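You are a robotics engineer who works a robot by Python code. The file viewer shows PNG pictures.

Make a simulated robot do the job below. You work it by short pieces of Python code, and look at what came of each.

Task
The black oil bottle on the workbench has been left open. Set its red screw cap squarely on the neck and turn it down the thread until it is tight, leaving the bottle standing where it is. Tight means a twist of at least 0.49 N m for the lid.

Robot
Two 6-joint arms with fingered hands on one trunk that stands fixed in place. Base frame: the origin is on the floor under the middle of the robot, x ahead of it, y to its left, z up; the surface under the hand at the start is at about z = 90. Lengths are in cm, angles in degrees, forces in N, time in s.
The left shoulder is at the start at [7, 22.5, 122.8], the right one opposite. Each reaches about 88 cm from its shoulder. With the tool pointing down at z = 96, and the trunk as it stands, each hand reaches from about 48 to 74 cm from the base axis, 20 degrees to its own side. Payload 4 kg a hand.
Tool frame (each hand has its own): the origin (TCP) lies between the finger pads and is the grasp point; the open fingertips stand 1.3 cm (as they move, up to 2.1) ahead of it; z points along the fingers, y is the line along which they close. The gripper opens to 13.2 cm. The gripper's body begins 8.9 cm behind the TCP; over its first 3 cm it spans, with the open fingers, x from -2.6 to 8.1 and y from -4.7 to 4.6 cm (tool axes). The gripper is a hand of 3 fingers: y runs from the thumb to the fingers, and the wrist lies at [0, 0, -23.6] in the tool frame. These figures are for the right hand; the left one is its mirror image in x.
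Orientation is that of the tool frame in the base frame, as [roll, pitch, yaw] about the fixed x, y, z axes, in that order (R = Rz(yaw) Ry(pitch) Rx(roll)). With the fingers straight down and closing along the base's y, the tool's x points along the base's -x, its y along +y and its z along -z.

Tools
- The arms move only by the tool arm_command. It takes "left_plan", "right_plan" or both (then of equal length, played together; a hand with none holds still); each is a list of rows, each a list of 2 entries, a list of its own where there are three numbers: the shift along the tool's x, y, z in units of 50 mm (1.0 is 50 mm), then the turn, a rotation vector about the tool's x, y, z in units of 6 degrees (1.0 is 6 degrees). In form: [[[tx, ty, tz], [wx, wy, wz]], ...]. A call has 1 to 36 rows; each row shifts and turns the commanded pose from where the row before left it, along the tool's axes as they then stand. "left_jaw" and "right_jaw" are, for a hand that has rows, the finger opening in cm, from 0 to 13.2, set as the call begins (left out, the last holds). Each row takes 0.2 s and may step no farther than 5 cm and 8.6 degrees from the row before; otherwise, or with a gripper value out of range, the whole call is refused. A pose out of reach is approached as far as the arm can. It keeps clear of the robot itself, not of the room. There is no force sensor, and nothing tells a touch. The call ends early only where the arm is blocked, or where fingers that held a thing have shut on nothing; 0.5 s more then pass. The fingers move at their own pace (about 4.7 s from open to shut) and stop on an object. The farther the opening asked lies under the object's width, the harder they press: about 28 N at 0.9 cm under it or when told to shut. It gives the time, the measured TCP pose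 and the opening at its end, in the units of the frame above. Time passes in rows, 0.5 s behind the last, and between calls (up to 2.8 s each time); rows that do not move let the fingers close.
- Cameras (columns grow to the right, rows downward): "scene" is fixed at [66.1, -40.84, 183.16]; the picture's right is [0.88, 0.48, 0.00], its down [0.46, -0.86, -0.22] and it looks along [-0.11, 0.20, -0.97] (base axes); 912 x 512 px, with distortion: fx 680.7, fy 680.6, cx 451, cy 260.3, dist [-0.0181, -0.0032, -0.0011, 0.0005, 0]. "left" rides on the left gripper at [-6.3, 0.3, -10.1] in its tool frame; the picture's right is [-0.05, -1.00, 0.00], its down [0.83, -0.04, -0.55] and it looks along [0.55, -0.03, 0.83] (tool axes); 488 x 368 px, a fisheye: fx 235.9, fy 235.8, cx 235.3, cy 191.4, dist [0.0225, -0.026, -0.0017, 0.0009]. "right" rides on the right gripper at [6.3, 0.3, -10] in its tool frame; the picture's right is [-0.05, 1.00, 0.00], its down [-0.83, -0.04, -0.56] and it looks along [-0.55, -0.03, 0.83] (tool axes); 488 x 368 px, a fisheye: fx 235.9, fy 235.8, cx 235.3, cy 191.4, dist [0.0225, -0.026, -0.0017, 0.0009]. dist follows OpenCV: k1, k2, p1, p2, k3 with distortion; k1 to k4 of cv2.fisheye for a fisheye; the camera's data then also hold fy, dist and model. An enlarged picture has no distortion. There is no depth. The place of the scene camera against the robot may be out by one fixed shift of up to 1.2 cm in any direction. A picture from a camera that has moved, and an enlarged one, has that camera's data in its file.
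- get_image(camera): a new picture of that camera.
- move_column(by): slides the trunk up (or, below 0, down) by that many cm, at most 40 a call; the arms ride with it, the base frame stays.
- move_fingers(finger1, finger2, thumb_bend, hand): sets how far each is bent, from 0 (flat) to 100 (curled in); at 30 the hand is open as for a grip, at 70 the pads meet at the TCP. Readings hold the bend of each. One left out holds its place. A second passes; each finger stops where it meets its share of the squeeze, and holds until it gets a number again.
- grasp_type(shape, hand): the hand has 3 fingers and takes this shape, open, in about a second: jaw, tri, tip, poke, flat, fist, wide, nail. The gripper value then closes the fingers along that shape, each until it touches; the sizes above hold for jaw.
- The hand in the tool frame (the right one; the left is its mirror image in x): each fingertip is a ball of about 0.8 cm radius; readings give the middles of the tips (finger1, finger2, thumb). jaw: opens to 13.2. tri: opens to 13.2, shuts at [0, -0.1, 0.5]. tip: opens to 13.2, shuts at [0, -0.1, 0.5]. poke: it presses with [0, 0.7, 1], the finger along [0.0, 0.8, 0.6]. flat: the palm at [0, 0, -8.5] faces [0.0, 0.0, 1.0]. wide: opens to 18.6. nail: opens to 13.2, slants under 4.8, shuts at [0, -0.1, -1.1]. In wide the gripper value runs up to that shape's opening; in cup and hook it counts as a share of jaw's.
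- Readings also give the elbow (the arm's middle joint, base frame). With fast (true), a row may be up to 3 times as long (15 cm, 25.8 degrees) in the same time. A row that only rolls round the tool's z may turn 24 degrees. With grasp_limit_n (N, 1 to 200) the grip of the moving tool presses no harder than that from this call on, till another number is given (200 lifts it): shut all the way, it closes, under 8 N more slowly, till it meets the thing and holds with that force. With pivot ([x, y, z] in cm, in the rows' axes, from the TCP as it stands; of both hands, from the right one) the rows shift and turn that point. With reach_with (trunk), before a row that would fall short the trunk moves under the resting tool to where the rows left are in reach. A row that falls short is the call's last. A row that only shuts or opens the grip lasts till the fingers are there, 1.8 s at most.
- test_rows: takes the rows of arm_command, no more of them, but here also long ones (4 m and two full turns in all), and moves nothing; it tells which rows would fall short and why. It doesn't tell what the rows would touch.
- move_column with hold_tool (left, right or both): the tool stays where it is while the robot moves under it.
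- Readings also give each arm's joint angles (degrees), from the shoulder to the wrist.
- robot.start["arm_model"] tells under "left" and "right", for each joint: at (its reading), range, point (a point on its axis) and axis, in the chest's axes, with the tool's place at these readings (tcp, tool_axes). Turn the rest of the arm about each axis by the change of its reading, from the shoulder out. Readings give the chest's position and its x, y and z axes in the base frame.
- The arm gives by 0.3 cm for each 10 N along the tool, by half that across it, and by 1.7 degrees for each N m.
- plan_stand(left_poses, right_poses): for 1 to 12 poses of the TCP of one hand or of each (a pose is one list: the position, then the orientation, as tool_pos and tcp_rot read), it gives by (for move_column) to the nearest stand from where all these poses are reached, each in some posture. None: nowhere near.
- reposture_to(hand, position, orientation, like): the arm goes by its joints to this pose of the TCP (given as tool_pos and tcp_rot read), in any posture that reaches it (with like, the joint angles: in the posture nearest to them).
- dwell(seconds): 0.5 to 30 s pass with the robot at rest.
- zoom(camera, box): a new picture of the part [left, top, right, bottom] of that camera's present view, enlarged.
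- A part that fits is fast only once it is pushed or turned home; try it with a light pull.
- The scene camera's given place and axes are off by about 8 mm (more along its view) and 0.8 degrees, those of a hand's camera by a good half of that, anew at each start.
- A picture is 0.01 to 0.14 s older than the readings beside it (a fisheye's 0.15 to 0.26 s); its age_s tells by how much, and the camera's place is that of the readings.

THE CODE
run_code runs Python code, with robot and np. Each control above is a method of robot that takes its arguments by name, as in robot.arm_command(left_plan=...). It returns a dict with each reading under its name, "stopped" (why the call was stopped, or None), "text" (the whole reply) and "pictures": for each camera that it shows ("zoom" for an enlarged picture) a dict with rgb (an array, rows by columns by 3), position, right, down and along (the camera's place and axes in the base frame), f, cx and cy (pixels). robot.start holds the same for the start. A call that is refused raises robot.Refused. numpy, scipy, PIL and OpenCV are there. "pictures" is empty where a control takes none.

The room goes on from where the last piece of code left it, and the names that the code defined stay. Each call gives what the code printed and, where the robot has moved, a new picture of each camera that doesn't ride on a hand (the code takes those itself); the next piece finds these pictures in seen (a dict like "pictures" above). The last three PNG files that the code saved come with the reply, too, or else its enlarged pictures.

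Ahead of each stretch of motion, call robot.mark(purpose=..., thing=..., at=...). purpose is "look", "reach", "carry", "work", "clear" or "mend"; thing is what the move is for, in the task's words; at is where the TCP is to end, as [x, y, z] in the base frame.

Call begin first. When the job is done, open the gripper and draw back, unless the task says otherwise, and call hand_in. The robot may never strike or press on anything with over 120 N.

Request:
begin()

```text
The code runs in /workdir/runs/start0.
t: 0.0
left_tool_pos: [64.61, 4.96, 125.25]
left_tcp_rot: [179.8, -0.5, -179.5]
left_opening: 13.2
left_shape: jaw
left_bend: [30.0, 30.0, 30.0]
left_fingertips: [[-1.19, 7.4, 0.54], [1.22, 7.41, 0.54], [0.05, -7.57, 0.39]]
left_joint angles: [129.6, -16.4, 0.0, 25.6, 10.3, -102.0, 105.5]
left_elbow: [32.67, 13.27, 140.25]
right_tool_pos: [54.75, -22.57, 124.06]
right_tcp_rot: [179.9, -0.1, -180.0]
right_opening: 13.19
right_shape: jaw
right_bend: [30.0, 30.0, 30.0]
right_fingertips: [[1.21, 7.46, 0.45], [-1.17, 7.39, 0.53], [-0.07, -7.49, 0.39]]
right_joint angles: [161.3, 0.0, 0.0, 83.2, 0.0, -77.0, -90.0]
right_elbow: [20.13, -22.45, 152.58]
trunk travel left (down, up): [-76.1, 7.9]
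chest position: [2.4, -0.09, 122.74]
chest axes: [[0.9998, 0.0, -0.0191], [0.0, 1.0, 0.0], [0.0191, 0.0, 0.9998]]
at 0 s; pictures: scene
```

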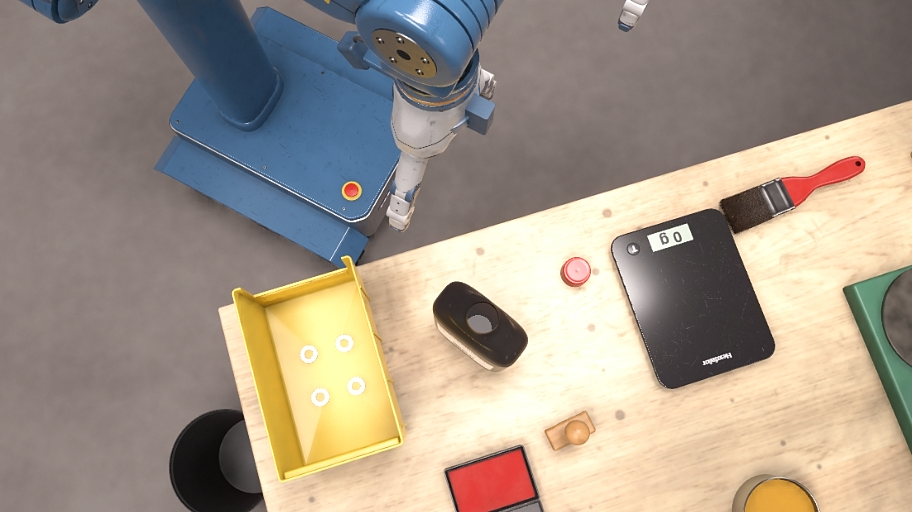

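```python
from PIL import Image
import json
print(robot.start.keys())
print(robot.start['text'])
print(json.dumps(robot.start['arm_model'],default=str))
sc=robot.start['pictures']['scene']
print({k:v for k,v in sc.items() if k!='rgb'})
def save(p,name,scale=1):
    im=Image.fromarray(p['rgb'])
    if scale!=1: im=im.resize((int(im.width*scale),int(im.height*scale)),Image.LANCZOS)
    im.save(name)
z=robot.zoom(camera='scene',box=[410,230,610,400])['pictures']['zoom']
print({k:v for k,v in z.items() if k!='rgb'},z['rgb'].shape)
save(z,'z.png')
L0=robot.get_image(camera='left')['pictures']['left']
R0=robot.get_image(camera='right')['pictures']['right']
for p in (L0,R0): print({k:v for k,v in p.items() if k!='rgb'})
save(L0,'l.png',2);save(R0,'r.png',2)
```

```text
dict_keys(['stopped', 'text', 't', 'left_tool_pos', 'left_tcp_rot', 'left_opening', 'left_shape', 'left_bend', 'left_fingertips', 'left_joint angles', 'left_elbow', 'right_tool_pos', 'right_tcp_rot', 'right_opening', 'right_shape', 'right_bend', 'right_fingertips', 'right_joint angles', 'right_elbow', 'trunk travel left (down, up)', 'chest position', 'chest axes', 'pictures', 'arm_model'])
t: 0.0
left_tool_pos: [64.61, 4.96, 125.25]
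left_tcp_rot: [179.8, -0.5, -179.5]
left_opening: 13.2
left_shape: jaw
left_bend: [30.0, 30.0, 30.0]
left_fingertips: [[-1.19, 7.4, 0.54], [1.22, 7.41, 0.54], [0.05, -7.57, 0.39]]
left_joint angles: [129.6, -16.4, 0.0, 25.6, 10.3, -102.0, 105.5]
left_elbow: [32.67, 13.27, 140.25]
right_tool_pos: [54.75, -22.57, 124.06]
right_tcp_rot: [179.9, -0.1, -180.0]
right_opening: 13.19
right_shape: jaw
right_bend: [30.0, 30.0, 30.0]
right_fingertips: [[1.21, 7.46, 0.45], [-1.17, 7.39, 0.53], [-0.07, -7.49, 0.39]]
right_joint angles: [161.3, 0.0, 0.0, 83.2, 0.0, -77.0, -90.0]
right_elbow: [20.13, -22.45, 152.58]
trunk travel left (down, up): [-76.1, 7.9]
chest position: [2.4, -0.09, 122.74]
chest axes: [[0.9998, 0.0, -0.0191], [0.0, 1.0, 0.0], [0.0191, 0.0, 0.9998]]
{"left": {"at": [129.62, -16.42, 0.0, 25.65, 10.33, -102.03, 105.54], "range": [[-66.0, 170.0], [-23.0, 147.0], [0.0, 0.0], [2.0, 144.0], [-164.0, 164.0], [-115.0, 115.0], [-172.0, 172.0]], "point": [[4.65, 15.51, 0.13], [4.65, 22.51, 0.13], [11.69, 19.77, 6.19], [30.06, 13.39, 18.04], [38.76, 10.44, 23.3], [59.01, 4.94, 28.4], [59.17, 4.95, 22.9]], "axis": [[0.0, -1.0, 0.0], [-0.6523, 0.0, 0.758], [0.0, 0.0, 0.0], [0.2142, 0.9592, 0.1843], [-0.9378, 0.2548, -0.236], [-0.2598, -0.9656, -0.0102], [-0.03, -0.0025, 0.9995]], "slides": [false, false, false, false, false, false, false], "tcp": [59.72, 4.99, 4.77], "tool_axes": [[-0.9995, -0.0083, -0.03], [-0.0083, 1.0, 0.0022], [0.03, 0.0025, -0.9995]]}, "right": {"at": [161.27, 0.0, 0.0, 83.24, 0.0, -77.01, -90.0], "range": [[-66.0, 170.0], [-23.0, 147.0], [0.0, 0.0], [2.0, 144.0], [-164.0, 164.0], [-115.0, 115.0], [-172.0, 172.0]], "point": [[4.65, -15.49, 0.13], [4.65, -22.49, 0.13], [7.58, -22.49, 9.36], [17.28, -22.49, 29.97], [27.82, -22.49, 31.0], [49.02, -22.5, 26.92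], [49.22, -22.5, 21.43]], "axis": [[0.0, -1.0, 0.0], [0.953, 0.0, -0.3029], [0.0, 0.0, 0.0], [0.0, 1.0, 0.0], [0.982, 0.0, -0.1887], [0.0, -1.0, 0.0001], [0.0369, -0.0001, -0.9993]], "slides": [false, false, false, false, false, false, false], "tcp": [49.89, -22.5, 3.3], "tool_axes": [[-0.9993, 0.0001, -0.0369], [0.0001, 1.0, -0.0001], [0.0369, -0.0001, -0.9993]]}}
{'position': array([ 66.1 , -40.84, 183.16]), 'right': array([0.8799, 0.4751, 0.    ]), 'down': array([ 0.4631, -0.8578, -0.223 ]), 'along': array([-0.1059,  0.1962, -0.9748]), 'f': 680.7, 'cx': 451.0, 'cy': 260.3, 'fy': 680.6, 'dist': array([-0.0181, -0.0032, -0.0011,  0.0005,  0.    ]), 'model': 'radial', 'age_s': 0.03}
{'position': array([ 66.1 , -40.84, 183.16]), 'right': array([0.8799, 0.4751, 0.    ]), 'down': array([ 0.4631, -0.8578, -0.223 ]), 'along': array([-0.1059,  0.1962, -0.9748]), 'f': 2052.4, 'cx': 277.7, 'cy': 91.3, 'age_s': 0.03} (514, 912, 3)
{'position': array([ 70.92,   5.33, 135.26]), 'right': array([ 0.0597, -0.9982, -0.0034]), 'down': array([-0.8261, -0.0513,  0.5611]), 'along': array([-0.5603, -0.0307, -0.8277]), 'f': 235.9, 'cx': 235.3, 'cy': 191.4, 'fy': 235.8, 'dist': array([ 0.0225, -0.026 , -0.0017,  0.0009]), 'model': 'fisheye', 'age_s': 0.236}
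{'position': array([ 48.49, -22.13, 134.34]), 'right': array([5.160e-02, 9.986e-01, 8.000e-04]), 'down': array([ 0.8311, -0.0434,  0.5544]), 'along': array([ 0.5537, -0.0279, -0.8323]), 'f': 235.9, 'cx': 235.3, 'cy': 191.4, 'fy': 235.8, 'dist': array([ 0.0225, -0.026 , -0.0017,  0.0009]), 'model': 'fisheye', 'age_s': 0.183}
at 0 s; pictures: z.png, l.png, r.png
```

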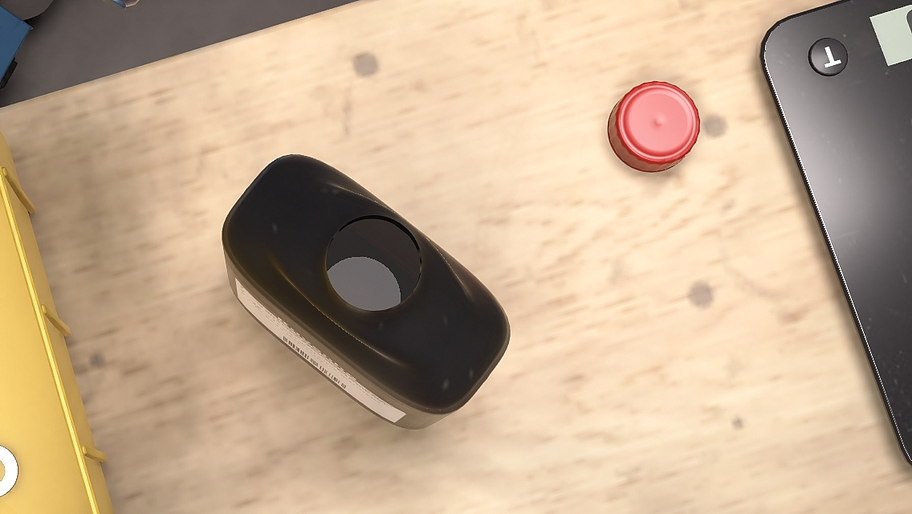

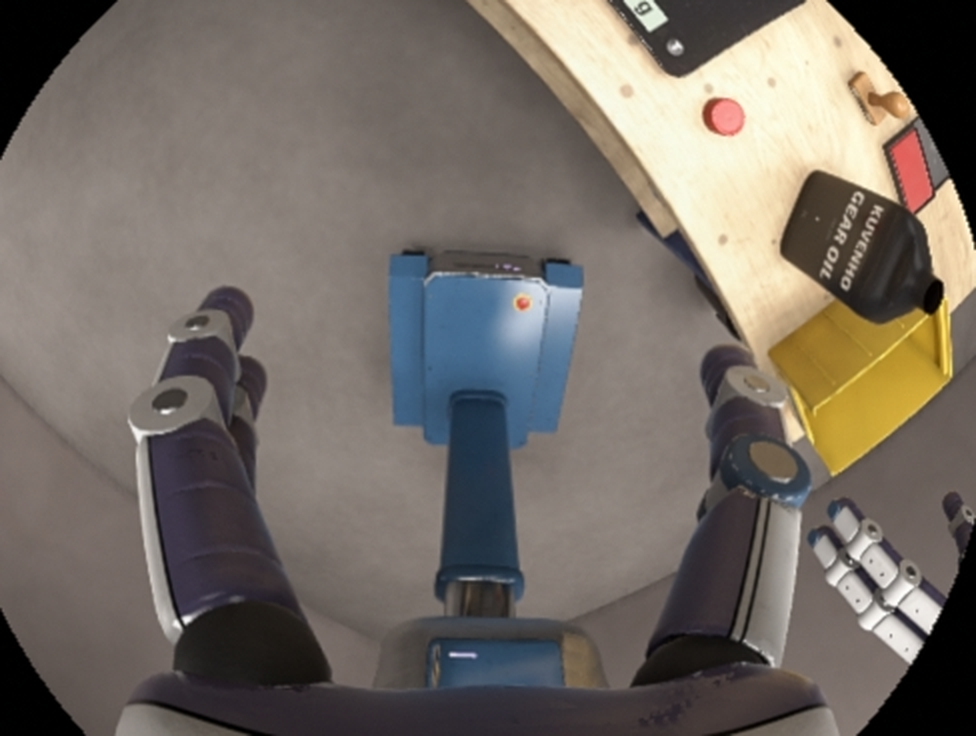

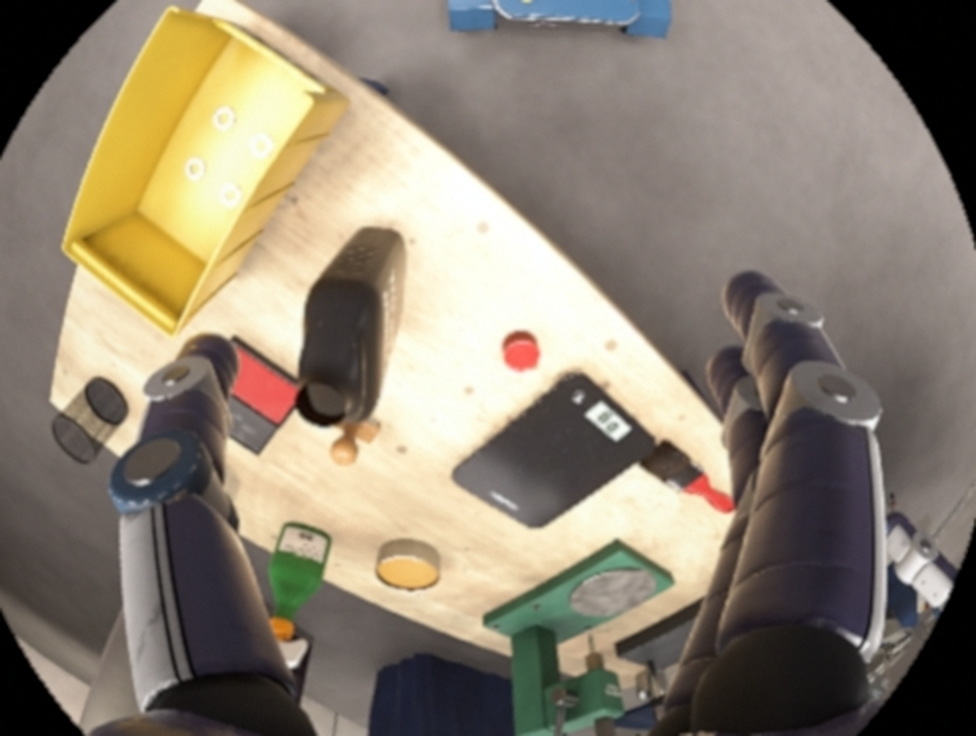

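```python
import cv2
from scipy.spatial.transform import Rotation as Rot
from scipy.optimize import least_squares
np.set_printoptions(precision=3,suppress=True,linewidth=150)
def ray(p,u,v):
    K=np.array([[p['f'],0,p['cx']],[0,p.get('fy',p['f']),p['cy']],[0,0,1.]])
    pt=np.array([[[u,v]]],float)
    m=p.get('model')
    if m=='fisheye': x,y=cv2.fisheye.undistortPoints(pt,K,np.array(p['dist'],float))[0,0]
    elif m=='radial': x,y=cv2.undistortPoints(pt,K,np.array(p['dist'],float))[0,0]
    else: x,y=(u-p['cx'])/p['f'],(v-p['cy'])/p.get('fy',p['f'])
    d=x*np.array(p['right'])+y*np.array(p['down'])+np.array(p['along'])
    return np.array(p['position'],float),d/np.linalg.norm(d)
def proj(p,X):
    X=np.atleast_2d(np.array(X,float))
    M=np.array([p['right'],p['down'],p['along']])
    c=(X-p['position'])@M.T
    K=np.array([[p['f'],0,p['cx']],[0,p.get('fy',p['f']),p['cy']],[0,0,1.]])
    m=p.get('model')
    if m=='fisheye': return cv2.fisheye.projectPoints(c[None],np.zeros(3),np.zeros(3),K,np.array(p['dist'],float))[0][0]
    if m=='radial': return cv2.projectPoints(c,np.zeros(3),np.zeros(3),K,np.array(p['dist'],float))[0][:,0]
    return np.c_[K[0,0]*c[:,0]/c[:,2]+K[0,2],K[1,1]*c[:,1]/c[:,2]+K[1,2]]
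def onz(p,u,v,z):
    o,d=ray(p,u,v); return o+d*(z-o[2])/d[2]
def tri(obs):
    A=np.zeros((3,3));b=np.zeros(3);rs=[ray(*o) for o in obs]
    for o,d in rs:
        P=np.eye(3)-np.outer(d,d);A+=P;b+=P@o
    X=np.linalg.solve(A,b)
    return X,[np.round((X-o)-d*((X-o)@d),2) for o,d in rs]
print(tri([(sc,577,269.5),(L0,363,58),(R0,260.5,177)]))
print(tri([(sc,483,317),(L0,467,148),(R0,161,201.5)]))
def zoom(cam,box,name):
    z=robot.zoom(camera=cam,box=box)['pictures']['zoom']; save(z,name); return z
zl=zoom('left',[370,70,488,175],'zl.png')
zr=zoom('right',[120,105,230,225],'zr.png')
zs=zoom('scene',[430,275,535,375],'zs.png')
```

```text
(array([ 72.412, -17.21 ,  94.341]), [array([ 0.58, -1.05, -0.26]), array([-0.87, -0.06, -0.02]), array([0.29, 1.11, 0.28])])
(array([ 64.687, -31.123, 112.097]), [array([ 0.44, -0.78, -0.13]), array([-0.86,  0.03,  0.16]), array([ 0.43,  0.76, -0.03])])
at 0 s; pictures: zl.png, zr.png, zs.png
```

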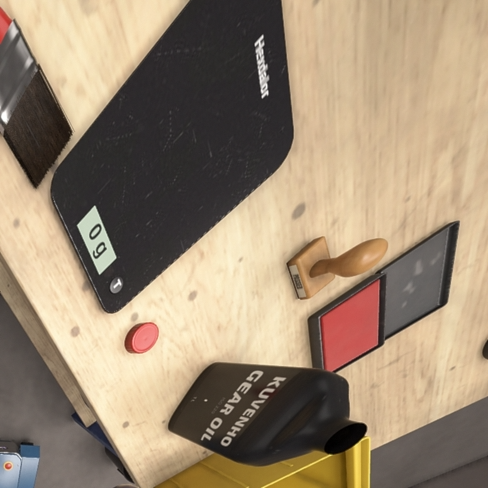

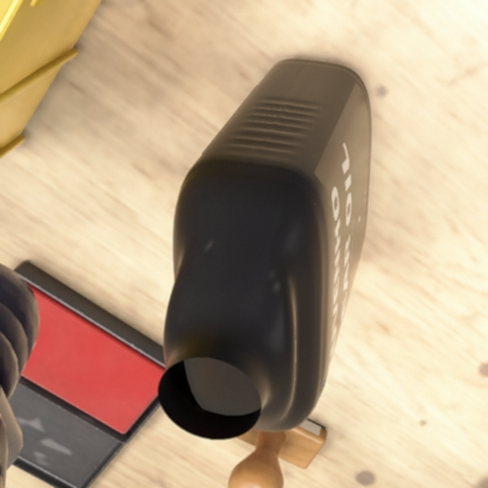

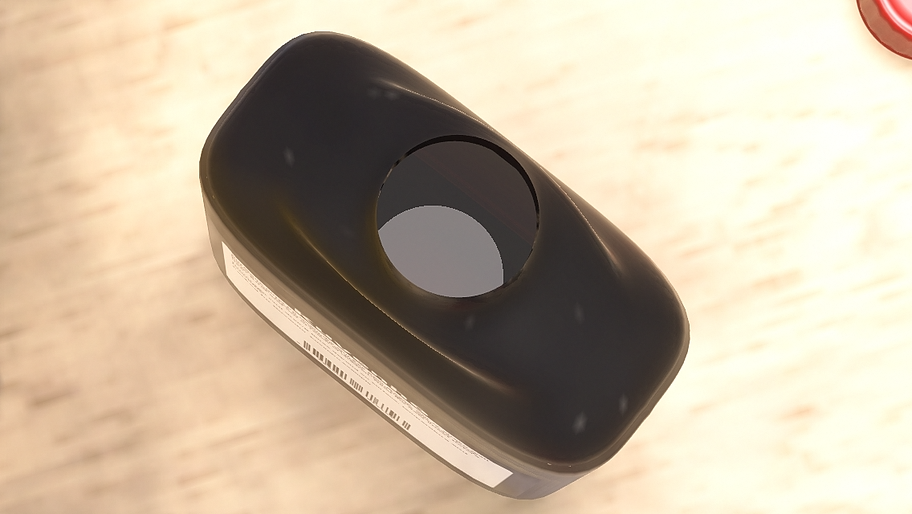

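```python
def zoom(cam,box,name,scale=1):
    z=robot.zoom(camera=cam,box=box)['pictures']['zoom']; save(z,name,scale); return z
zl2=zoom('left',[300,10,420,130],'zl2.png',2)
zr2=zoom('right',[185,100,325,240],'zr2.png',2)
zs2=zoom('scene',[400,190,780,450],'zs2.png',1.5)
for p in (zl,zl2,zr,zr2,zs2): print({k:v for k,v in p.items() if k!='rgb'})
```

```text
{'position': array([ 70.92,   5.33, 135.26]), 'right': array([ 0.06 , -0.998, -0.003]), 'down': array([-0.826, -0.051,  0.561]), 'along': array([-0.56 , -0.031, -0.828]), 'f': 236.1, 'cx': -18.6, 'cy': 506.2, 'age_s': 0.236}
{'position': array([ 70.92,   5.33, 135.26]), 'right': array([ 0.06 , -0.998, -0.003]), 'down': array([-0.826, -0.051,  0.561]), 'along': array([-0.56 , -0.031, -0.828]), 'f': 421.7, 'cx': -121.4, 'cy': 600.5, 'age_s': 0.236}
{'position': array([ 48.49, -22.13, 134.34]), 'right': array([0.052, 0.999, 0.001]), 'down': array([ 0.831, -0.043,  0.554]), 'along': array([ 0.554, -0.028, -0.832]), 'f': 852.2, 'cx': 490.6, 'cy': 355.4, 'age_s': 0.183}
{'position': array([ 48.49, -22.13, 134.34]), 'right': array([0.052, 0.999, 0.001]), 'down': array([ 0.831, -0.043,  0.554]), 'along': array([ 0.554, -0.028, -0.832]), 'f': 753.3, 'cx': 171.2, 'cy': 322.5, 'age_s': 0.183}
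{'position': array([ 66.1 , -40.84, 183.16]), 'right': array([0.88 , 0.475, 0.   ]), 'down': array([ 0.463, -0.858, -0.223]), 'along': array([-0.106,  0.196, -0.975]), 'f': 1337.3, 'cx': 181.0, 'cy': 138.2, 'age_s': 0.03}
at 0 s; pictures: zl2.png, zr2.png, zs2.png
```

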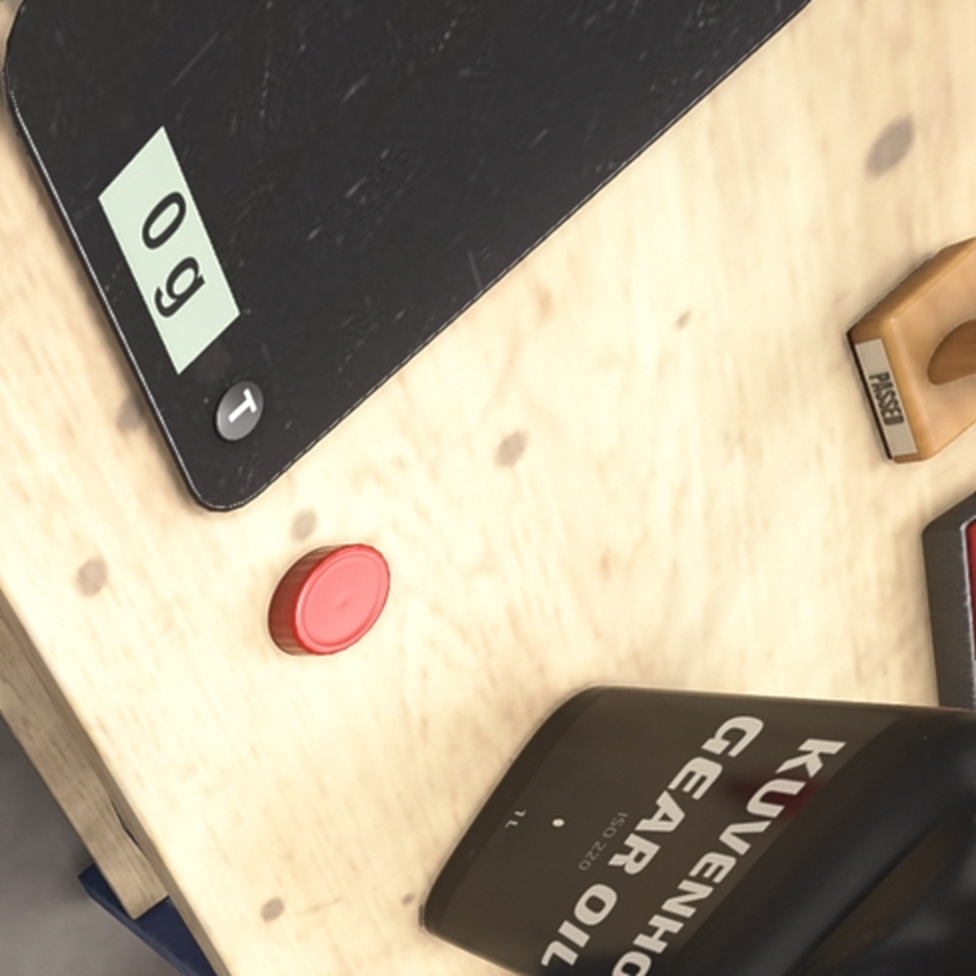

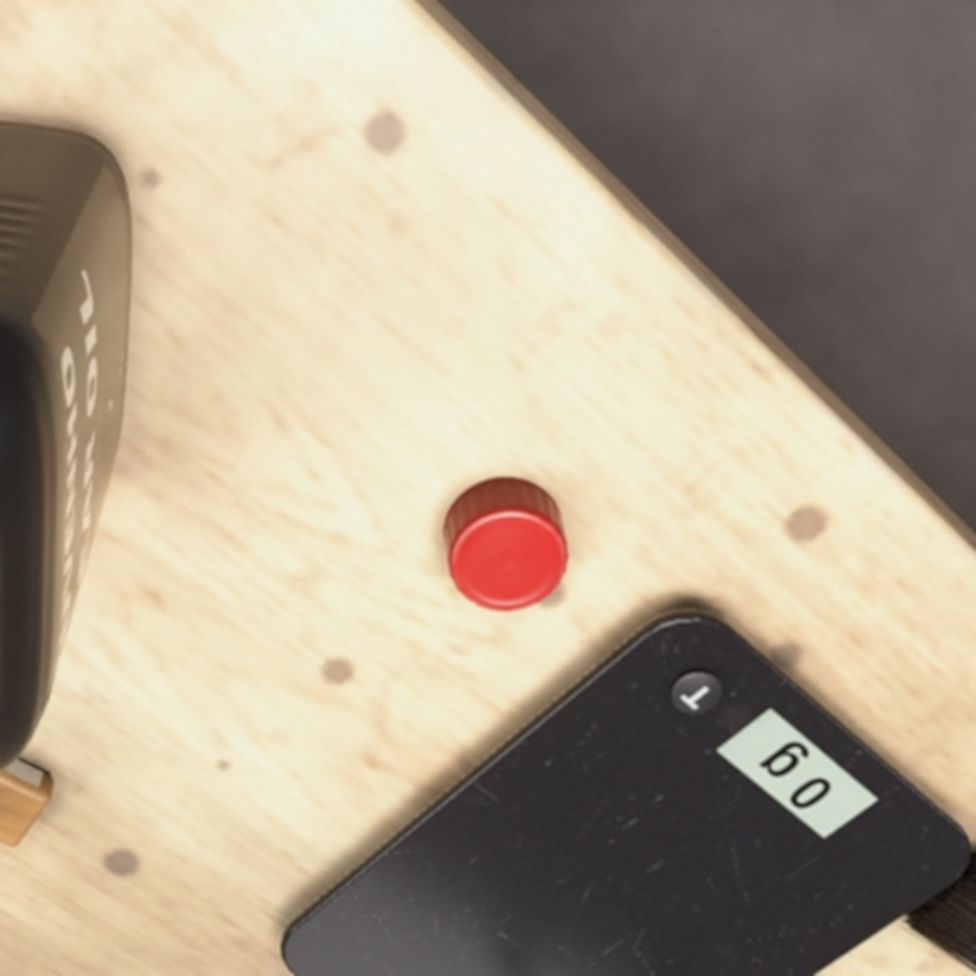

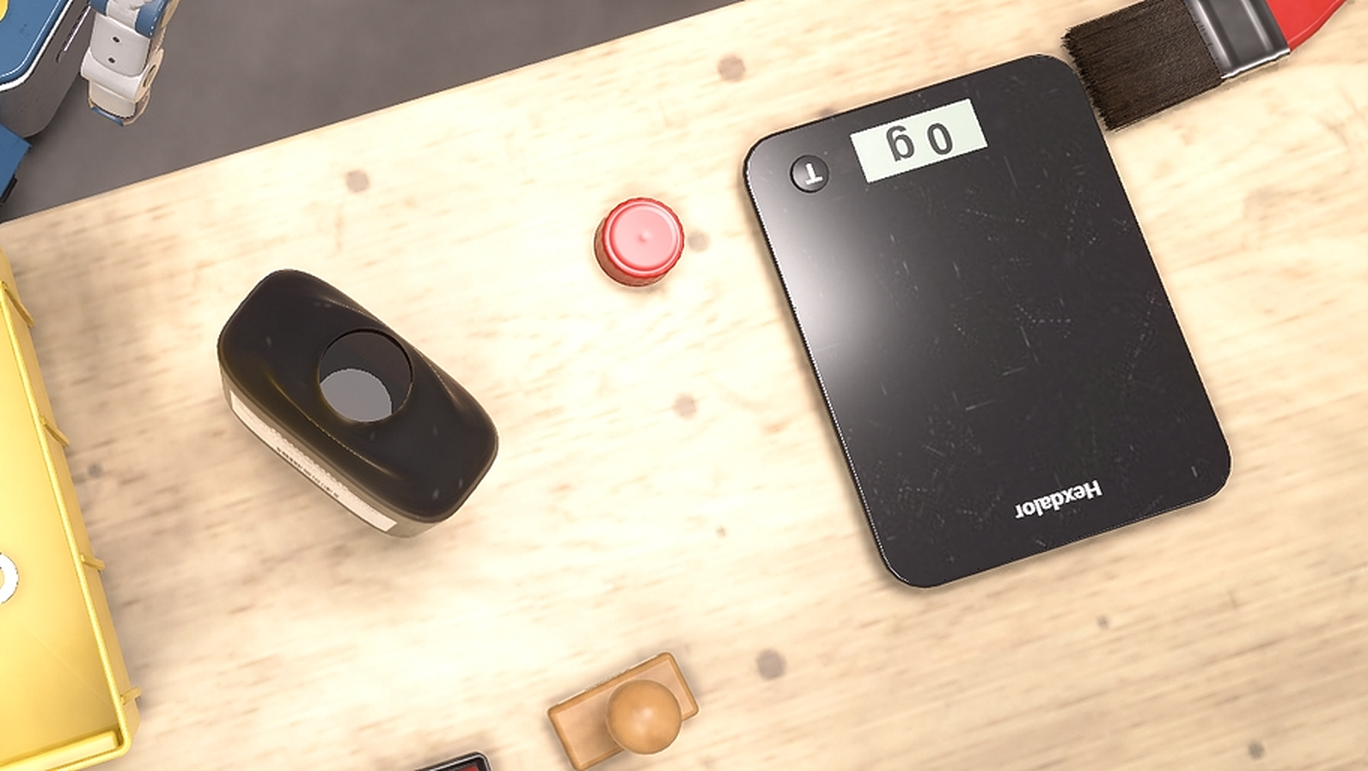

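```python
def RT(r,h):
    return Rot.from_euler('xyz',r[h+'_tcp_rot'],degrees=True).as_matrix(),np.array(r[h+'_tool_pos'],float)
S=robot.start
for p in (L0,zl,zl2): p['cam']='left';p['Rt']=RT(S,'left')[0]
for p in (R0,zr,zr2): p['cam']='right';p['Rt']=RT(S,'right')[0]
for p in (sc,z,zs,zs2): p['cam']='scene';p['Rt']=np.eye(3)
OBS=[]
def add(name,p,uv,s=1,sig=1.0):
    OBS.append((name,p,(np.array(uv,float)+.5)/s-.5,sig))
data={'k1':[(358,181),(384,132),(273,909)],'k2':[(731,68),(806,523),(92,577)],'k3':[(685,405),(338,670),(511,448)],
'k4':[(721,531),(223,765),(684,320)],'k5':[(769,663),(121,862),(890,147)],'k6':[(698,241),None,(304,524)],'k7':[None,(150,179),(409,899)],
'dTL':[(850,135),(770,709),(179,374)],'dTR':[(970,98),(878,799),(99,197)],'dBR':[(987,146),(826,837),(163,127)],'dBL':[(867,183),(717,748),(240,316)],
'cap':[(645,237),(508,561),(344,600)]}
for n,(a,b,c) in data.items():
    if a: add(n,zs2,a,1.5)
    if b: add(n,zr2,b,2)
    if c: add(n,zl2,c,2)
add('neck',zs,(458,216),1,2);add('neck',zr,(210,398),1,1.5);add('neck',zl,(346,437))
add('estop',sc,(351.5,190));add('estop',L0,(523,302),2)
add('knob',zs2,(645,716),1.5,2);add('knob',R0,(344,452),2,1.5);add('knob',zl,(362,257),1,2)
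def corr(p,C):
    c=C[p['cam']];Rt=p['Rt'];q=dict(p)
    dR=Rot.from_rotvec(Rt@np.radians(c[3:])).as_matrix()
    q['position']=np.array(p['position'])+Rt@c[:3]
    for k in('right','down','along'): q[k]=dR@np.array(p[k])
    return q
def BA(extra=None,verbose=True):
    names=sorted({o[0] for o in OBS})
    X0=[tri([(o[1],*o[2]) for o in OBS if o[0]==n])[0] for n in names]
    x0=np.r_[np.zeros(18),91,np.ravel(X0)]
    def unpack(x): return dict(scene=x[:6],left=x[6:12],right=x[12:18]),x[18],dict(zip(names,x[19:].reshape(-1,3)))
    def f(x):
        C,zt,P=unpack(x);r=[];cache={}
        for n,p,uv,s in OBS:
            if id(p) not in cache: cache[id(p)]=corr(p,C)
            r+=list((proj(cache[id(p)],P[n])[0]-uv)/s)
        r+=list(C['scene']/[.8,.8,1.,.5,.5,.5])+list(C['left']/[.3,.3,.3,.3,.3,.3])+list(C['right']/[.3,.3,.3,.3,.3,.3])
        r+=[(P[n][2]-zt)/.02 for n in names if n[0]=='k' and n[1].isdigit()]
        if extra: r+=list(extra(C,zt,P))
        return np.array(r)
    s=least_squares(f,x0)
    C,zt,P=unpack(s.x);sd=np.sqrt(np.diag(np.linalg.inv(s.jac.T@s.jac)));Cs,zs_,Ps=unpack(sd)
    if verbose:
        print('cost',s.cost,'table',zt,zs_)
        for k in C: print(k,C[k],Cs[k])
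        for n in names: print(n,P[n],Ps[n])
        for i,o in enumerate(OBS):
            if np.abs(s.fun[2*i:2*i+2]).max()>2: print('res',o[0],o[1]['cam'],s.fun[2*i:2*i+2])
    return C,zt,P
C,zt,P=BA()
zf1=zoom('right',[60,150,150,240],'zf1.png',1.5)
zf2=zoom('right',[335,120,425,210],'zf2.png',1.5)
zf3=zoom('left',[390,235,488,335],'zf3.png',1.5)
Rr,tr=RT(S,'right')
tips=np.array(S['right_fingertips'])@Rr.T+tr
for p in (zf1,zf2,zf3): print(proj(p,tips)*1.5,p['f'])
```

```text
cost 10.442888362128352 table 90.95794922895413 0.5936302519656907
scene [-0.088 -0.963 -0.513 -0.78  -0.585 -0.102] [0.365 0.457 0.606 0.281 0.221 0.216]
left [ 0.285  0.198 -0.373 -0.079  0.196  0.199] [0.242 0.264 0.226 0.226 0.201 0.203]
right [-0.297 -0.059  0.33   0.025  0.321 -0.069] [0.242 0.245 0.23  0.214 0.198 0.203]
cap [ 72.845 -18.203  93.031] [0.293 0.268 0.569]
dBL [ 80.743 -10.973  92.762] [0.348 0.258 0.584]
dBR [84.87  -6.777 92.844] [0.387 0.262 0.595]
dTL [79.123 -9.313 92.81 ] [0.335 0.256 0.584]
dTR [83.242 -5.116 92.839] [0.372 0.264 0.597]
estop [22.405 -9.298 28.934] [0.869 0.516 2.384]
k1 [ 59.999 -21.596  90.956] [0.251 0.282 0.594]
k2 [73.083 -8.358 90.958] [0.295 0.259 0.594]
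k3 [ 78.102 -23.818  90.957] [0.334 0.303 0.594]
k4 [ 81.987 -28.19   90.959] [0.369 0.336 0.594]
k5 [ 86.416 -32.443  90.959] [0.412 0.373 0.594]
k6 [ 75.322 -16.625  90.957] [0.311 0.27  0.594]
k7 [ 60.95  -28.287  90.958] [0.256 0.327 0.594]
knob [ 81.447 -37.424  96.888] [0.379 0.41  0.574]
neck [ 64.9   -32.255 111.362] [0.247 0.32  0.371]
[[2063.498  104.651]
 [1979.177  328.036]
 [ 433.805  306.399]] 881.2
[[  209.908   336.825]
 [  136.122   532.299]
 [-1216.166   513.366]] 771.1
[[285.602  85.518]
 [314.742  56.108]
 [580.16   82.694]] 253.4
at 0 s; pictures: zf1.png, zf2.png, zf3.png
```

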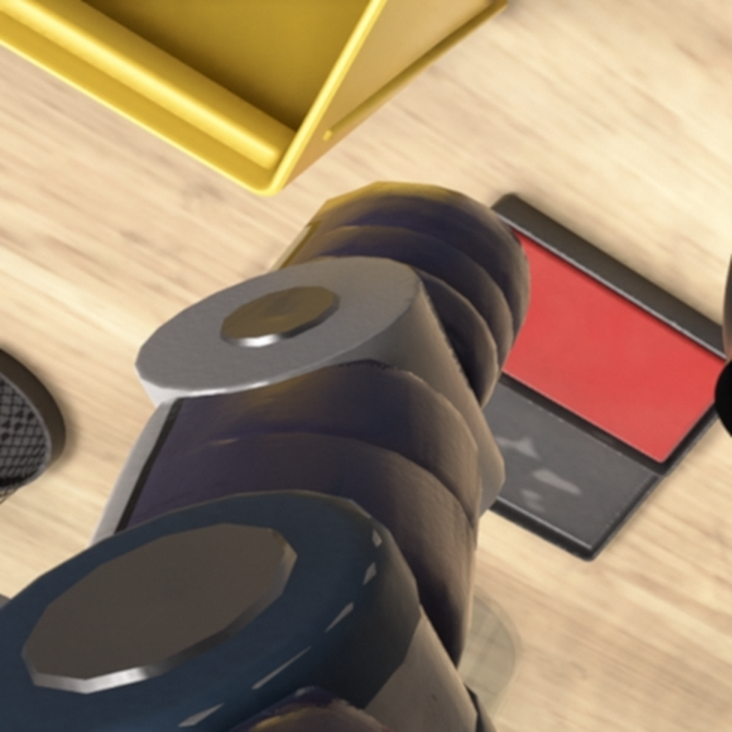

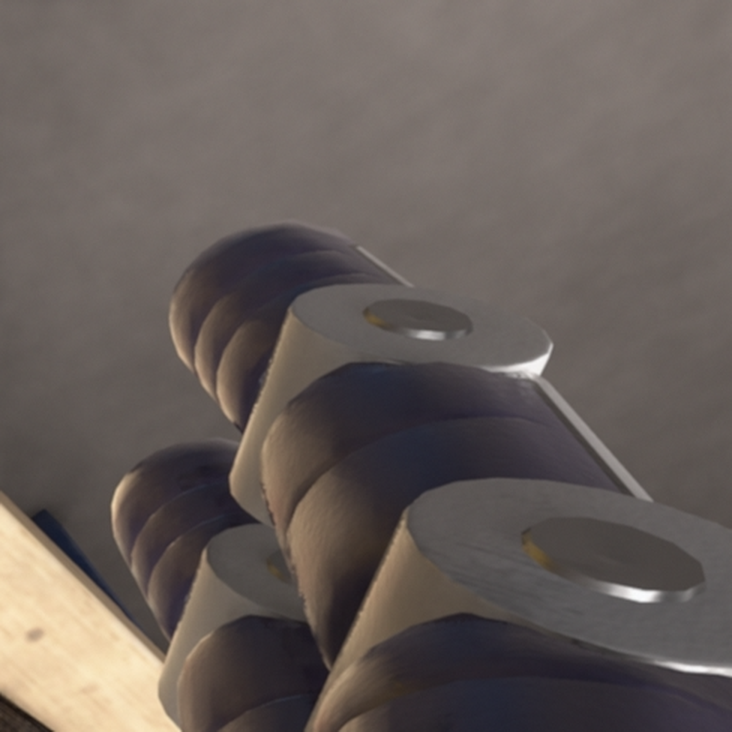

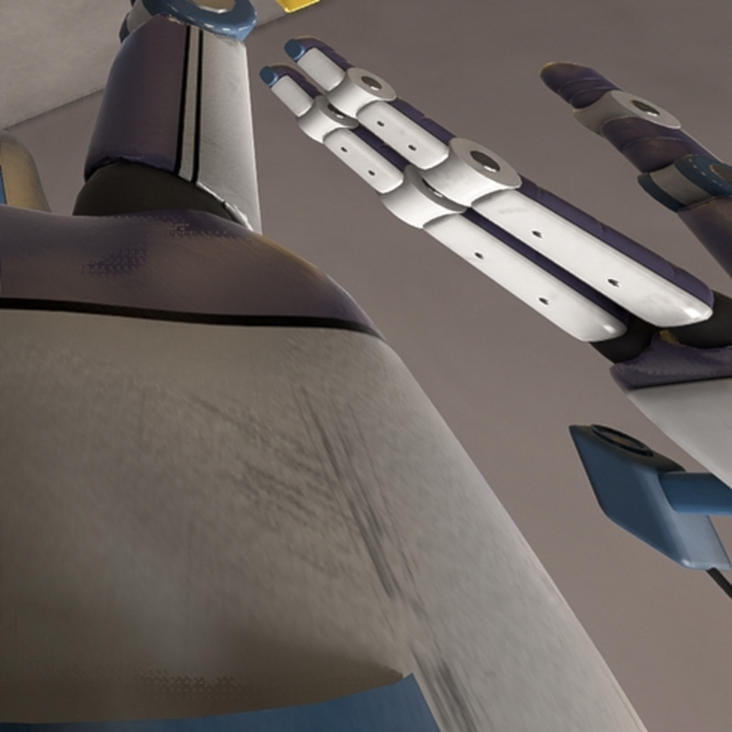

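```python
Rl,tl=RT(S,'left')
nom=np.array([[1.2,7.42,.5],[-1.2,7.42,.5],[0,-7.5,.4]])
tipsR=nom@Rr.T+tr
TAN=[]
def tan(p,c,pts,s):
    for uv in pts: TAN.append((p,c,(np.array(uv,float)+.5)/s-.5))
tan(zf2,tipsR[0],[(170,318),(190,266),(232,235)],1.5)
tan(zf2,tipsR[1],[(112,505),(135,463),(170,444)],1.5)
tan(zf1,tipsR[2],[(530,275),(505,218),(450,187)],1.5)
tan(zf3,tipsR[2],[(541,72),(560,62),(553,92)],1.5)
tan(zf3,tipsR[1],[(284,47),(305,37)],1.5)
tan(zf3,tipsR[0],[(259,73),(280,64)],1.5)
def extra(C,zt,P):
    r=[]
    for p,c,uv in TAN:
        o,d=ray(corr(p,C),*uv); v=c-o
        r.append((np.linalg.norm(v-d*(v@d))-.8)/.15)
    return r
C,zt,P=BA(extra); print(np.array(extra(C,zt,P))*.15)
print('cam in tool',Rr.T@(R0['position']-tr),Rl.T@(L0['position']-tl))
q=corr(zs,C)
for h in (13,15):
  print(h,[np.round(onz(q,u,v,zt+h)[:2],1).tolist() for u,v in [(325,32),(275,55),(205,145),(205,195),(515,455),(570,470),(680,370),(688,320),(400,65),(640,250)]])
print('neck dia',np.linalg.norm(onz(q,376,216,P['neck'][2])-onz(q,540,216,P['neck'][2])))
q=corr(zr,C);print('foot',[np.round(onz(q,u,v,zt)[:2],1).tolist() for u,v in [(288,59),(340,66),(365,85)]])
q=corr(zl2,C);print('foot',[np.round(onz(q,u/2,v/2,zt)[:2],1).tolist() for u,v in [(422,915),(450,850),(520,750),(585,690)]])
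q=corr(zr2,C);print('cap dia',np.linalg.norm(onz(q,448/2,558/2,P['cap'][2]-.2)-onz(q,568/2,556/2,P['cap'][2]-.2)))
q=corr(zs2,C);print('scale',[np.round(onz(q,u/1.5,v/1.5,zt+1.8)[:2],1).tolist() for u,v in [(745,170),(890,565)]])
AM=S['arm_model']
def fk(h,qd,r=S):
    m=AM[h];R=np.eye(3);t=np.zeros(3);pts=[]
    for a,a0,p,ax in zip(qd,m['at'],m['point'],m['axis']):
        p=np.array(p);ax=np.array(ax);pts.append(R@p+t)
        if np.linalg.norm(ax)<.5: continue
        Ri=Rot.from_rotvec(ax/np.linalg.norm(ax)*np.radians(a-a0)).as_matrix()
        t=R@(p-Ri@p)+t;R=R@Ri
    Cx=np.array(r['chest axes']).T;cp=np.array(r['chest position'])
    return Cx@R@np.array(m['tool_axes']).T,Cx@(R@np.array(m['tcp'])+t)+cp,np.array(pts)@Cx.T+cp
print(fk('left',S['left_joint angles'])[1],fk('right',S['right_joint angles'])[1])
print(fk('left',[80,-23,0,2,0,0,0])[2])
print(fk('left',[80,-23,0,15,0,0,0])[2])
```

```text
Traceback (most recent call last):
  File "code4", line 42, in BA
    s=least_squares(f,x0)
  File "code4", line 40, in f
    if extra: r+=list(extra(C,zt,P))
                      ~~~~~^^^^^^^^
  File "code5", line 17, in extra
    o,d=ray(corr(p,C),*uv); v=c-o
            ~~~~^^^^^
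  File "code4", line 23, in corr
    c=C[p['cam']];Rt=p['Rt'];q=dict(p)
        ~^^^^^^^
KeyError: 'cam'
at 0 s; pictures: none, as the robot has not moved
```

```python
for p in (zf1,zf2): p['cam']='right';p['Rt']=Rr
zf3['cam']='left';zf3['Rt']=Rl
C,zt,P=BA(extra); print(np.array(extra(C,zt,P))*.15)
print('cam in tool',Rr.T@(R0['position']-tr),Rl.T@(L0['position']-tl))
q=corr(zs,C)
for h in (13,15):
  print(h,[np.round(onz(q,u,v,zt+h)[:2],1).tolist() for u,v in [(325,32),(275,55),(205,145),(205,195),(515,455),(570,470),(680,370),(688,320),(400,65),(640,250)]])
print('neck dia',np.linalg.norm(onz(q,376,216,P['neck'][2])-onz(q,540,216,P['neck'][2])))
q=corr(zr,C);print('foot',[np.round(onz(q,u,v,zt)[:2],1).tolist() for u,v in [(288,59),(340,66),(365,85)]])
q=corr(zl2,C);print('foot',[np.round(onz(q,u/2,v/2,zt)[:2],1).tolist() for u,v in [(422,915),(450,850),(520,750),(585,690)]])
q=corr(zr2,C);print('cap dia',np.linalg.norm(onz(q,448/2,558/2,P['cap'][2]-.2)-onz(q,568/2,556/2,P['cap'][2]-.2)))
q=corr(zs2,C);print('scale',[np.round(onz(q,u/1.5,v/1.5,zt+1.8)[:2],1).tolist() for u,v in [(745,170),(890,565)]])
AM=S['arm_model']
def fk(h,qd,r=S):
    m=AM[h];R=np.eye(3);t=np.zeros(3);pts=[]
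    for a,a0,p,ax in zip(qd,m['at'],m['point'],m['axis']):
        p=np.array(p);ax=np.array(ax);pts.append(R@p+t)
        if np.linalg.norm(ax)<.5: continue
        Ri=Rot.from_rotvec(ax/np.linalg.norm(ax)*np.radians(a-a0)).as_matrix()
        t=R@(p-Ri@p)+t;R=R@Ri
    Cx=np.array(r['chest axes']).T;cp=np.array(r['chest position'])
    return Cx@R@np.array(m['tool_axes']).T,Cx@(R@np.array(m['tcp'])+t)+cp,np.array(pts)@Cx.T+cp
print(fk('left',S['left_joint angles'])[1],fk('right',S['right_joint angles'])[1])
print(fk('left',[80,-23,0,2,0,0,0])[2])
print(fk('left',[80,-23,0,15,0,0,0])[2])
```

```text
cost 14.983936848182747 table 90.63518129443766 0.33243840073874675
scene [ 0.344 -1.291 -0.162 -0.878 -0.633 -0.002] [0.318 0.368 0.512 0.273 0.218 0.206]
left [-0.114 -0.025 -0.36  -0.137  0.143  0.05 ] [0.168 0.188 0.152 0.2   0.19  0.185]
right [-0.571 -0.301  0.341  0.172  0.247 -0.109] [0.105 0.092 0.096 0.203 0.19  0.192]
cap [ 73.356 -18.509  92.733] [0.182 0.138 0.321]
dBL [ 81.291 -11.222  92.471] [0.238 0.155 0.342]
dBR [85.436 -6.993 92.554] [0.275 0.171 0.359]
dTL [79.656 -9.555 92.519] [0.228 0.156 0.343]
dTR [83.793 -5.325 92.547] [0.264 0.175 0.361]
estop [22.518 -9.682 27.846] [0.768 0.441 2.102]
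k1 [ 60.425 -21.946  90.633] [0.13  0.133 0.333]
k2 [73.578 -8.603 90.636] [0.19  0.156 0.333]
k3 [ 78.667 -24.158  90.635] [0.216 0.165 0.333]
k4 [ 82.589 -28.554  90.637] [0.244 0.19  0.333]
k5 [ 87.057 -32.83   90.636] [0.279 0.22  0.333]
k6 [ 75.852 -16.923  90.635] [0.2   0.151 0.333]
k7 [ 61.394 -28.684  90.635] [0.136 0.165 0.333]
knob [ 82.058 -37.842  96.606] [0.261 0.249 0.36 ]
neck [ 65.37  -32.641 111.187] [0.125 0.147 0.169]
[ 0.057 -0.003 -0.061  0.033  0.033  0.014  0.058  0.01  -0.028 -0.014  0.022  0.166  0.09  -0.116  0.051 -0.005]
cam in tool [  6.278   0.458 -10.268] [ -6.225   0.35  -10.064]
13 [[60.6, -29.3], [59.8, -30.4], [59.4, -33.0], [59.9, -34.0], [68.9, -35.8], [70.1, -35.5], [71.3, -32.3], [70.9, -31.3], [62.4, -29.2], [69.3, -30.4]]
15 [[60.7, -29.7], [60.0, -30.6], [59.6, -33.2], [60.1, -34.2], [68.8, -36.0], [70.1, -35.7], [71.2, -32.6], [70.8, -31.5], [62.5, -29.5], [69.2, -30.7]]
neck dia 3.387273615385605
foot [[59.6, -33.1], [60.0, -30.6], [61.0, -29.5]]
foot [[60.6, -29.8], [63.8, -29.6], [68.3, -30.6], [70.8, -32.1]]
cap dia 3.8041178907971056
scale [[76.1, -13.4], [89.6, -26.6]]
[ 62.23    4.917 126.379] [ 52.365 -22.59  125.133]
[[  7.052  15.42  122.781]
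 [  7.052  22.42  122.781]
 [ 15.83   18.634 121.234]
 [ 35.773   9.814 114.671]
 [ 45.525   5.813 115.638]
 [ 64.96   -2.616 111.452]
 [ 69.909  -4.769 110.38 ]]
[[  7.052  15.42  122.781]
 [  7.052  22.42  122.781]
 [ 15.83   18.634 121.234]
 [ 35.773   9.814 114.671]
 [ 45.415   5.683 113.248]
 [ 63.356  -2.464 104.414]
 [ 67.923  -4.545 102.159]]
at 0 s; pictures: none, as the robot has not moved
```

```python
def Rz(a): return Rot.from_euler('z',a,degrees=True).as_matrix()
def Ry(a): return Rot.from_euler('y',a,degrees=True).as_matrix()
DOWN=np.diag([-1.,1,-1])
def eul(R): return Rot.from_matrix(R).as_euler('xyz',degrees=True)
def pose(R,t): return [float(v) for v in np.r_[t,eul(R)]]
for e in (2,5,10,15,20,25,30):
    p=fk('right',[90,0,0,e,0,0,0])[2];print(e,np.linalg.norm(p[5]-p[1]))
for tilt in (0,2,3,4,6,8):
    R=Ry(-tilt)@Rz(55)@DOWN
    try:
        r=robot.plan_stand(right_poses=[pose(R,[73.4,-18.5,93.2])]);print(tilt,r['text'])
    except robot.Refused as e: print(tilt,e)
Rh=np.array([[0,0,1.],[-1,0,0],[0,-1,0]]).T
print(np.linalg.det(Rh))
for y in (-24,-25,-25.5,-26,-27):
    for s in (0,180):
        r=robot.plan_stand(left_poses=[pose(Rh@Rz(s),[61.5,y,102])]);print(y,s,r['text'])
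```

```text
2 64.10305281149361
5 64.20860524470473
10 64.28672052572394
15 64.24247028976832
20 64.07593878605306
25 63.78744307879683
30 63.37753244498776
0 by: None
2 by: None
3 by: None
4 by: None
6 by: None
8 by: None
1.0
code7:18: UserWarning: Gimbal lock detected. Setting third angle to zero since it is not possible to uniquely determine all angles.
  r=robot.plan_stand(left_poses=[pose(Rh@Rz(s),[61.5,y,102])]);print(y,s,r['text'])
-24 0 by: None
-24 180 by: None
-25 0 by: None
-25 180 by: None
-25.5 0 by: None
-25.5 180 by: None
-26 0 by: None
-26 180 by: None
-27 0 by: None
-27 180 by: None
at 0 s; pictures: scene
```

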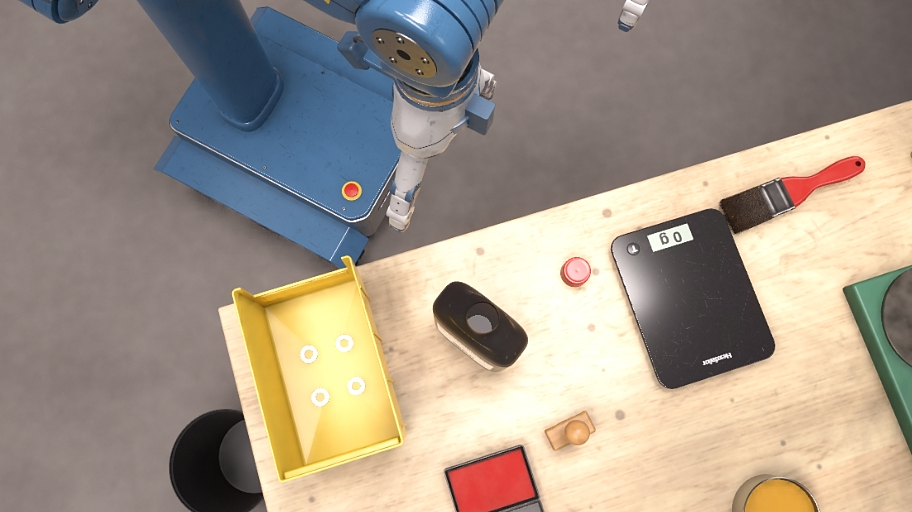

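```python
import warnings;warnings.filterwarnings('ignore')
def rows_from(poses):
    out=[]
    for (Ra,ta),(Rb,tb) in zip(poses[:-1],poses[1:]):
        out.append([(Ra.T@(np.array(tb,float)-ta)/5).tolist(),(np.degrees(Rot.from_matrix(Ra.T@Rb).as_rotvec())/6).tolist()])
    return out
for tilt,t in [(0,[73.4,-18.5,93.2]),(4,[73.4,-18.5,93.2]),(8,[73.4,-18.5,93.2]),(12,[73.4,-18.5,93.2]),(0,[70,-18.5,93.2]),(0,[68,-18.5,93.2]),(0,[65.4,-32.6,112]),(0,[65.4,-32.6,117])]:
    R=Ry(-tilt)@Rz(55)@DOWN
    r=robot.test_rows(right_plan=rows_from([(Rr,tr),(R,t)]));print(tilt,t,r['text'],robot.plan_stand(right_poses=[pose(R,t)])['text'])
```

```text
0 [73.4, -18.5, 93.2] right hand would fall short: row 1 (row 1: the arm is stretched; short by 3.9 cm and 6.0 degrees; no clear posture reaches the last pose from here; it does with the tool turned by [-17.0, -25.0, 0.0] degrees about the base axes; with reach_with the robot looks for a place from which the rows are in reach)
right fingertips at the last pose, as now bent (base frame): [[66.5, -15.2, 92.7], [67.8, -13.3, 92.7], [79.4, -22.8, 92.9]] by: None
4 [73.4, -18.5, 93.2] right hand would fall short: row 1 (row 1: the arm is stretched; short by 1.0 cm and 2.0 degrees; no clear posture reaches the last pose from here; it does with the tool turned by [3.0, -15.0, 0.0] degrees about the base axes; with reach_with the robot looks for a place from which the rows are in reach)
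right fingertips at the last pose, as now bent (base frame): [[66.5, -15.2, 92.3], [67.9, -13.3, 92.4], [79.4, -22.8, 93.3]] by: None
8 [73.4, -18.5, 93.2] every row is in reach
right fingertips at the last pose, as now bent (base frame): [[66.6, -15.2, 91.8], [68.0, -13.3, 92.0], [79.4, -22.8, 93.8]] by: None
12 [73.4, -18.5, 93.2] every row is in reach
right fingertips at the last pose, as now bent (base frame): [[66.7, -15.2, 91.4], [68.1, -13.3, 91.6], [79.3, -22.8, 94.2]] by: None
0 [70, -18.5, 93.2] every row is in reach
right fingertips at the last pose, as now bent (base frame): [[63.1, -15.2, 92.7], [64.4, -13.3, 92.7], [76.0, -22.8, 92.9]] by: None
0 [68, -18.5, 93.2] every row is in reach
right fingertips at the last pose, as now bent (base frame): [[61.1, -15.2, 92.7], [62.4, -13.3, 92.7], [74.0, -22.8, 92.9]] by: None
0 [65.4, -32.6, 112] every row is in reach
right fingertips at the last pose, as now bent (base frame): [[58.4, -29.3, 111.6], [59.8, -27.3, 111.6], [71.3, -36.9, 111.7]] by: 0.0
0 [65.4, -32.6, 117] every row is in reach
right fingertips at the last pose, as now bent (base frame): [[58.4, -29.3, 116.6], [59.8, -27.3, 116.6], [71.3, -36.8, 116.7]] by: None
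at 0 s; pictures: scene
```

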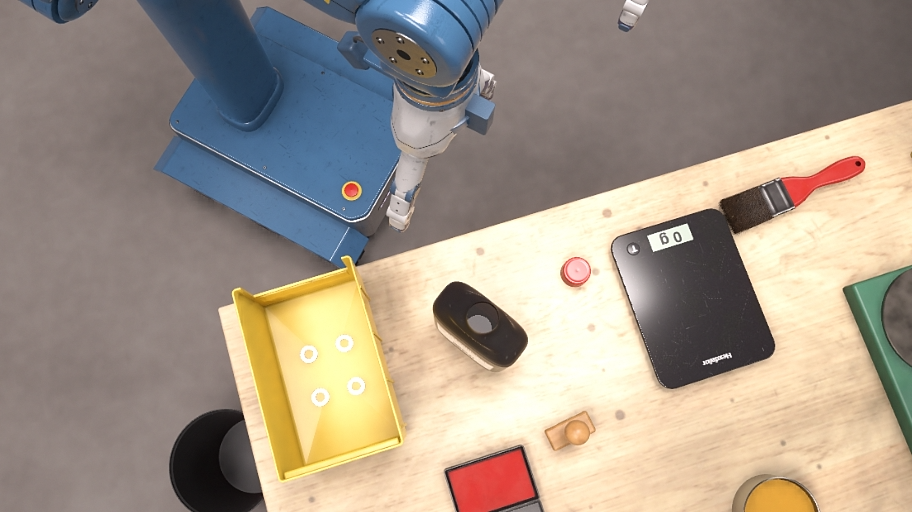

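```python
def bez(Pts,s):
    Pts=[np.array(p,float) for p in Pts]
    while len(Pts)>1: Pts=[a*(1-s)+b*s for a,b in zip(Pts[:-1],Pts[1:])]
    return Pts[0]
def curve(Ra,Rb,Pts,n):
    ss=np.linspace(0,1,400);X=np.array([bez(Pts,s) for s in ss])
    L=np.r_[0,np.cumsum(np.linalg.norm(np.diff(X,axis=0),axis=1))]
    rv=Rot.from_matrix(Rb@Ra.T).as_rotvec();out=[]
    for i in range(n+1):
        u=i/n;e=u*u*(3-2*u)
        s=np.interp(e*L[-1],L,ss) if L[-1]>1e-6 else e
        out.append((Rot.from_rotvec(rv*e).as_matrix()@Ra,bez(Pts,s)))
    return out
for tilt in (4.5,5,5.5,6):
    R=Ry(-tilt)@Rz(4)@DOWN
    print(tilt,robot.test_rows(right_plan=rows_from([(Rr,tr),(R,[72.6,-18.5,100]),(R,[73.4,-18.5,93.2])]))['text'][:150])
cmd=(DOWN.copy(),np.array([54.77,-22.5,124.2]))
Rh_=Ry(-5.5)@Rz(4)@DOWN
ps=curve(cmd[0],Rh_,[cmd[1],[64,-18,121],[70.5,-18.5,110],[72.6,-18.6,99.5]],16)
rows=rows_from(ps);print(max(np.linalg.norm(r[0]) for r in rows))
print(robot.test_rows(right_plan=rows)['text'])
```

```text
4.5 right hand would fall short: row 2 (row 2: the arm is stretched; short by 1.2 cm and 0.0 degrees; the last pose is in reach with the trunk moved by -5
5 every row is in reach
right fingertips at the last pose, as now bent (base frame): [[71.6, -11.2, 92.6], [73.9, -11.0, 92.8], [73.8, -26.0, 92.9]]
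5.5 every row is in reach
right fingertips at the last pose, as now bent (base frame): [[71.6, -11.2, 92.6], [73.9, -11.0, 92.8], [73.8, -26.0, 92.9]]
6 every row is in reach
right fingertips at the last pose, as now bent (base frame): [[71.6, -11.2, 92.6], [73.9, -11.0, 92.8], [73.8, -26.0, 92.9]]
0.6018303735259853
every row is in reach
right fingertips at the last pose, as now bent (base frame): [[70.7, -11.3, 98.7], [73.1, -11.1, 99.0], [72.9, -26.1, 99.0]]
at 0 s; pictures: scene
```

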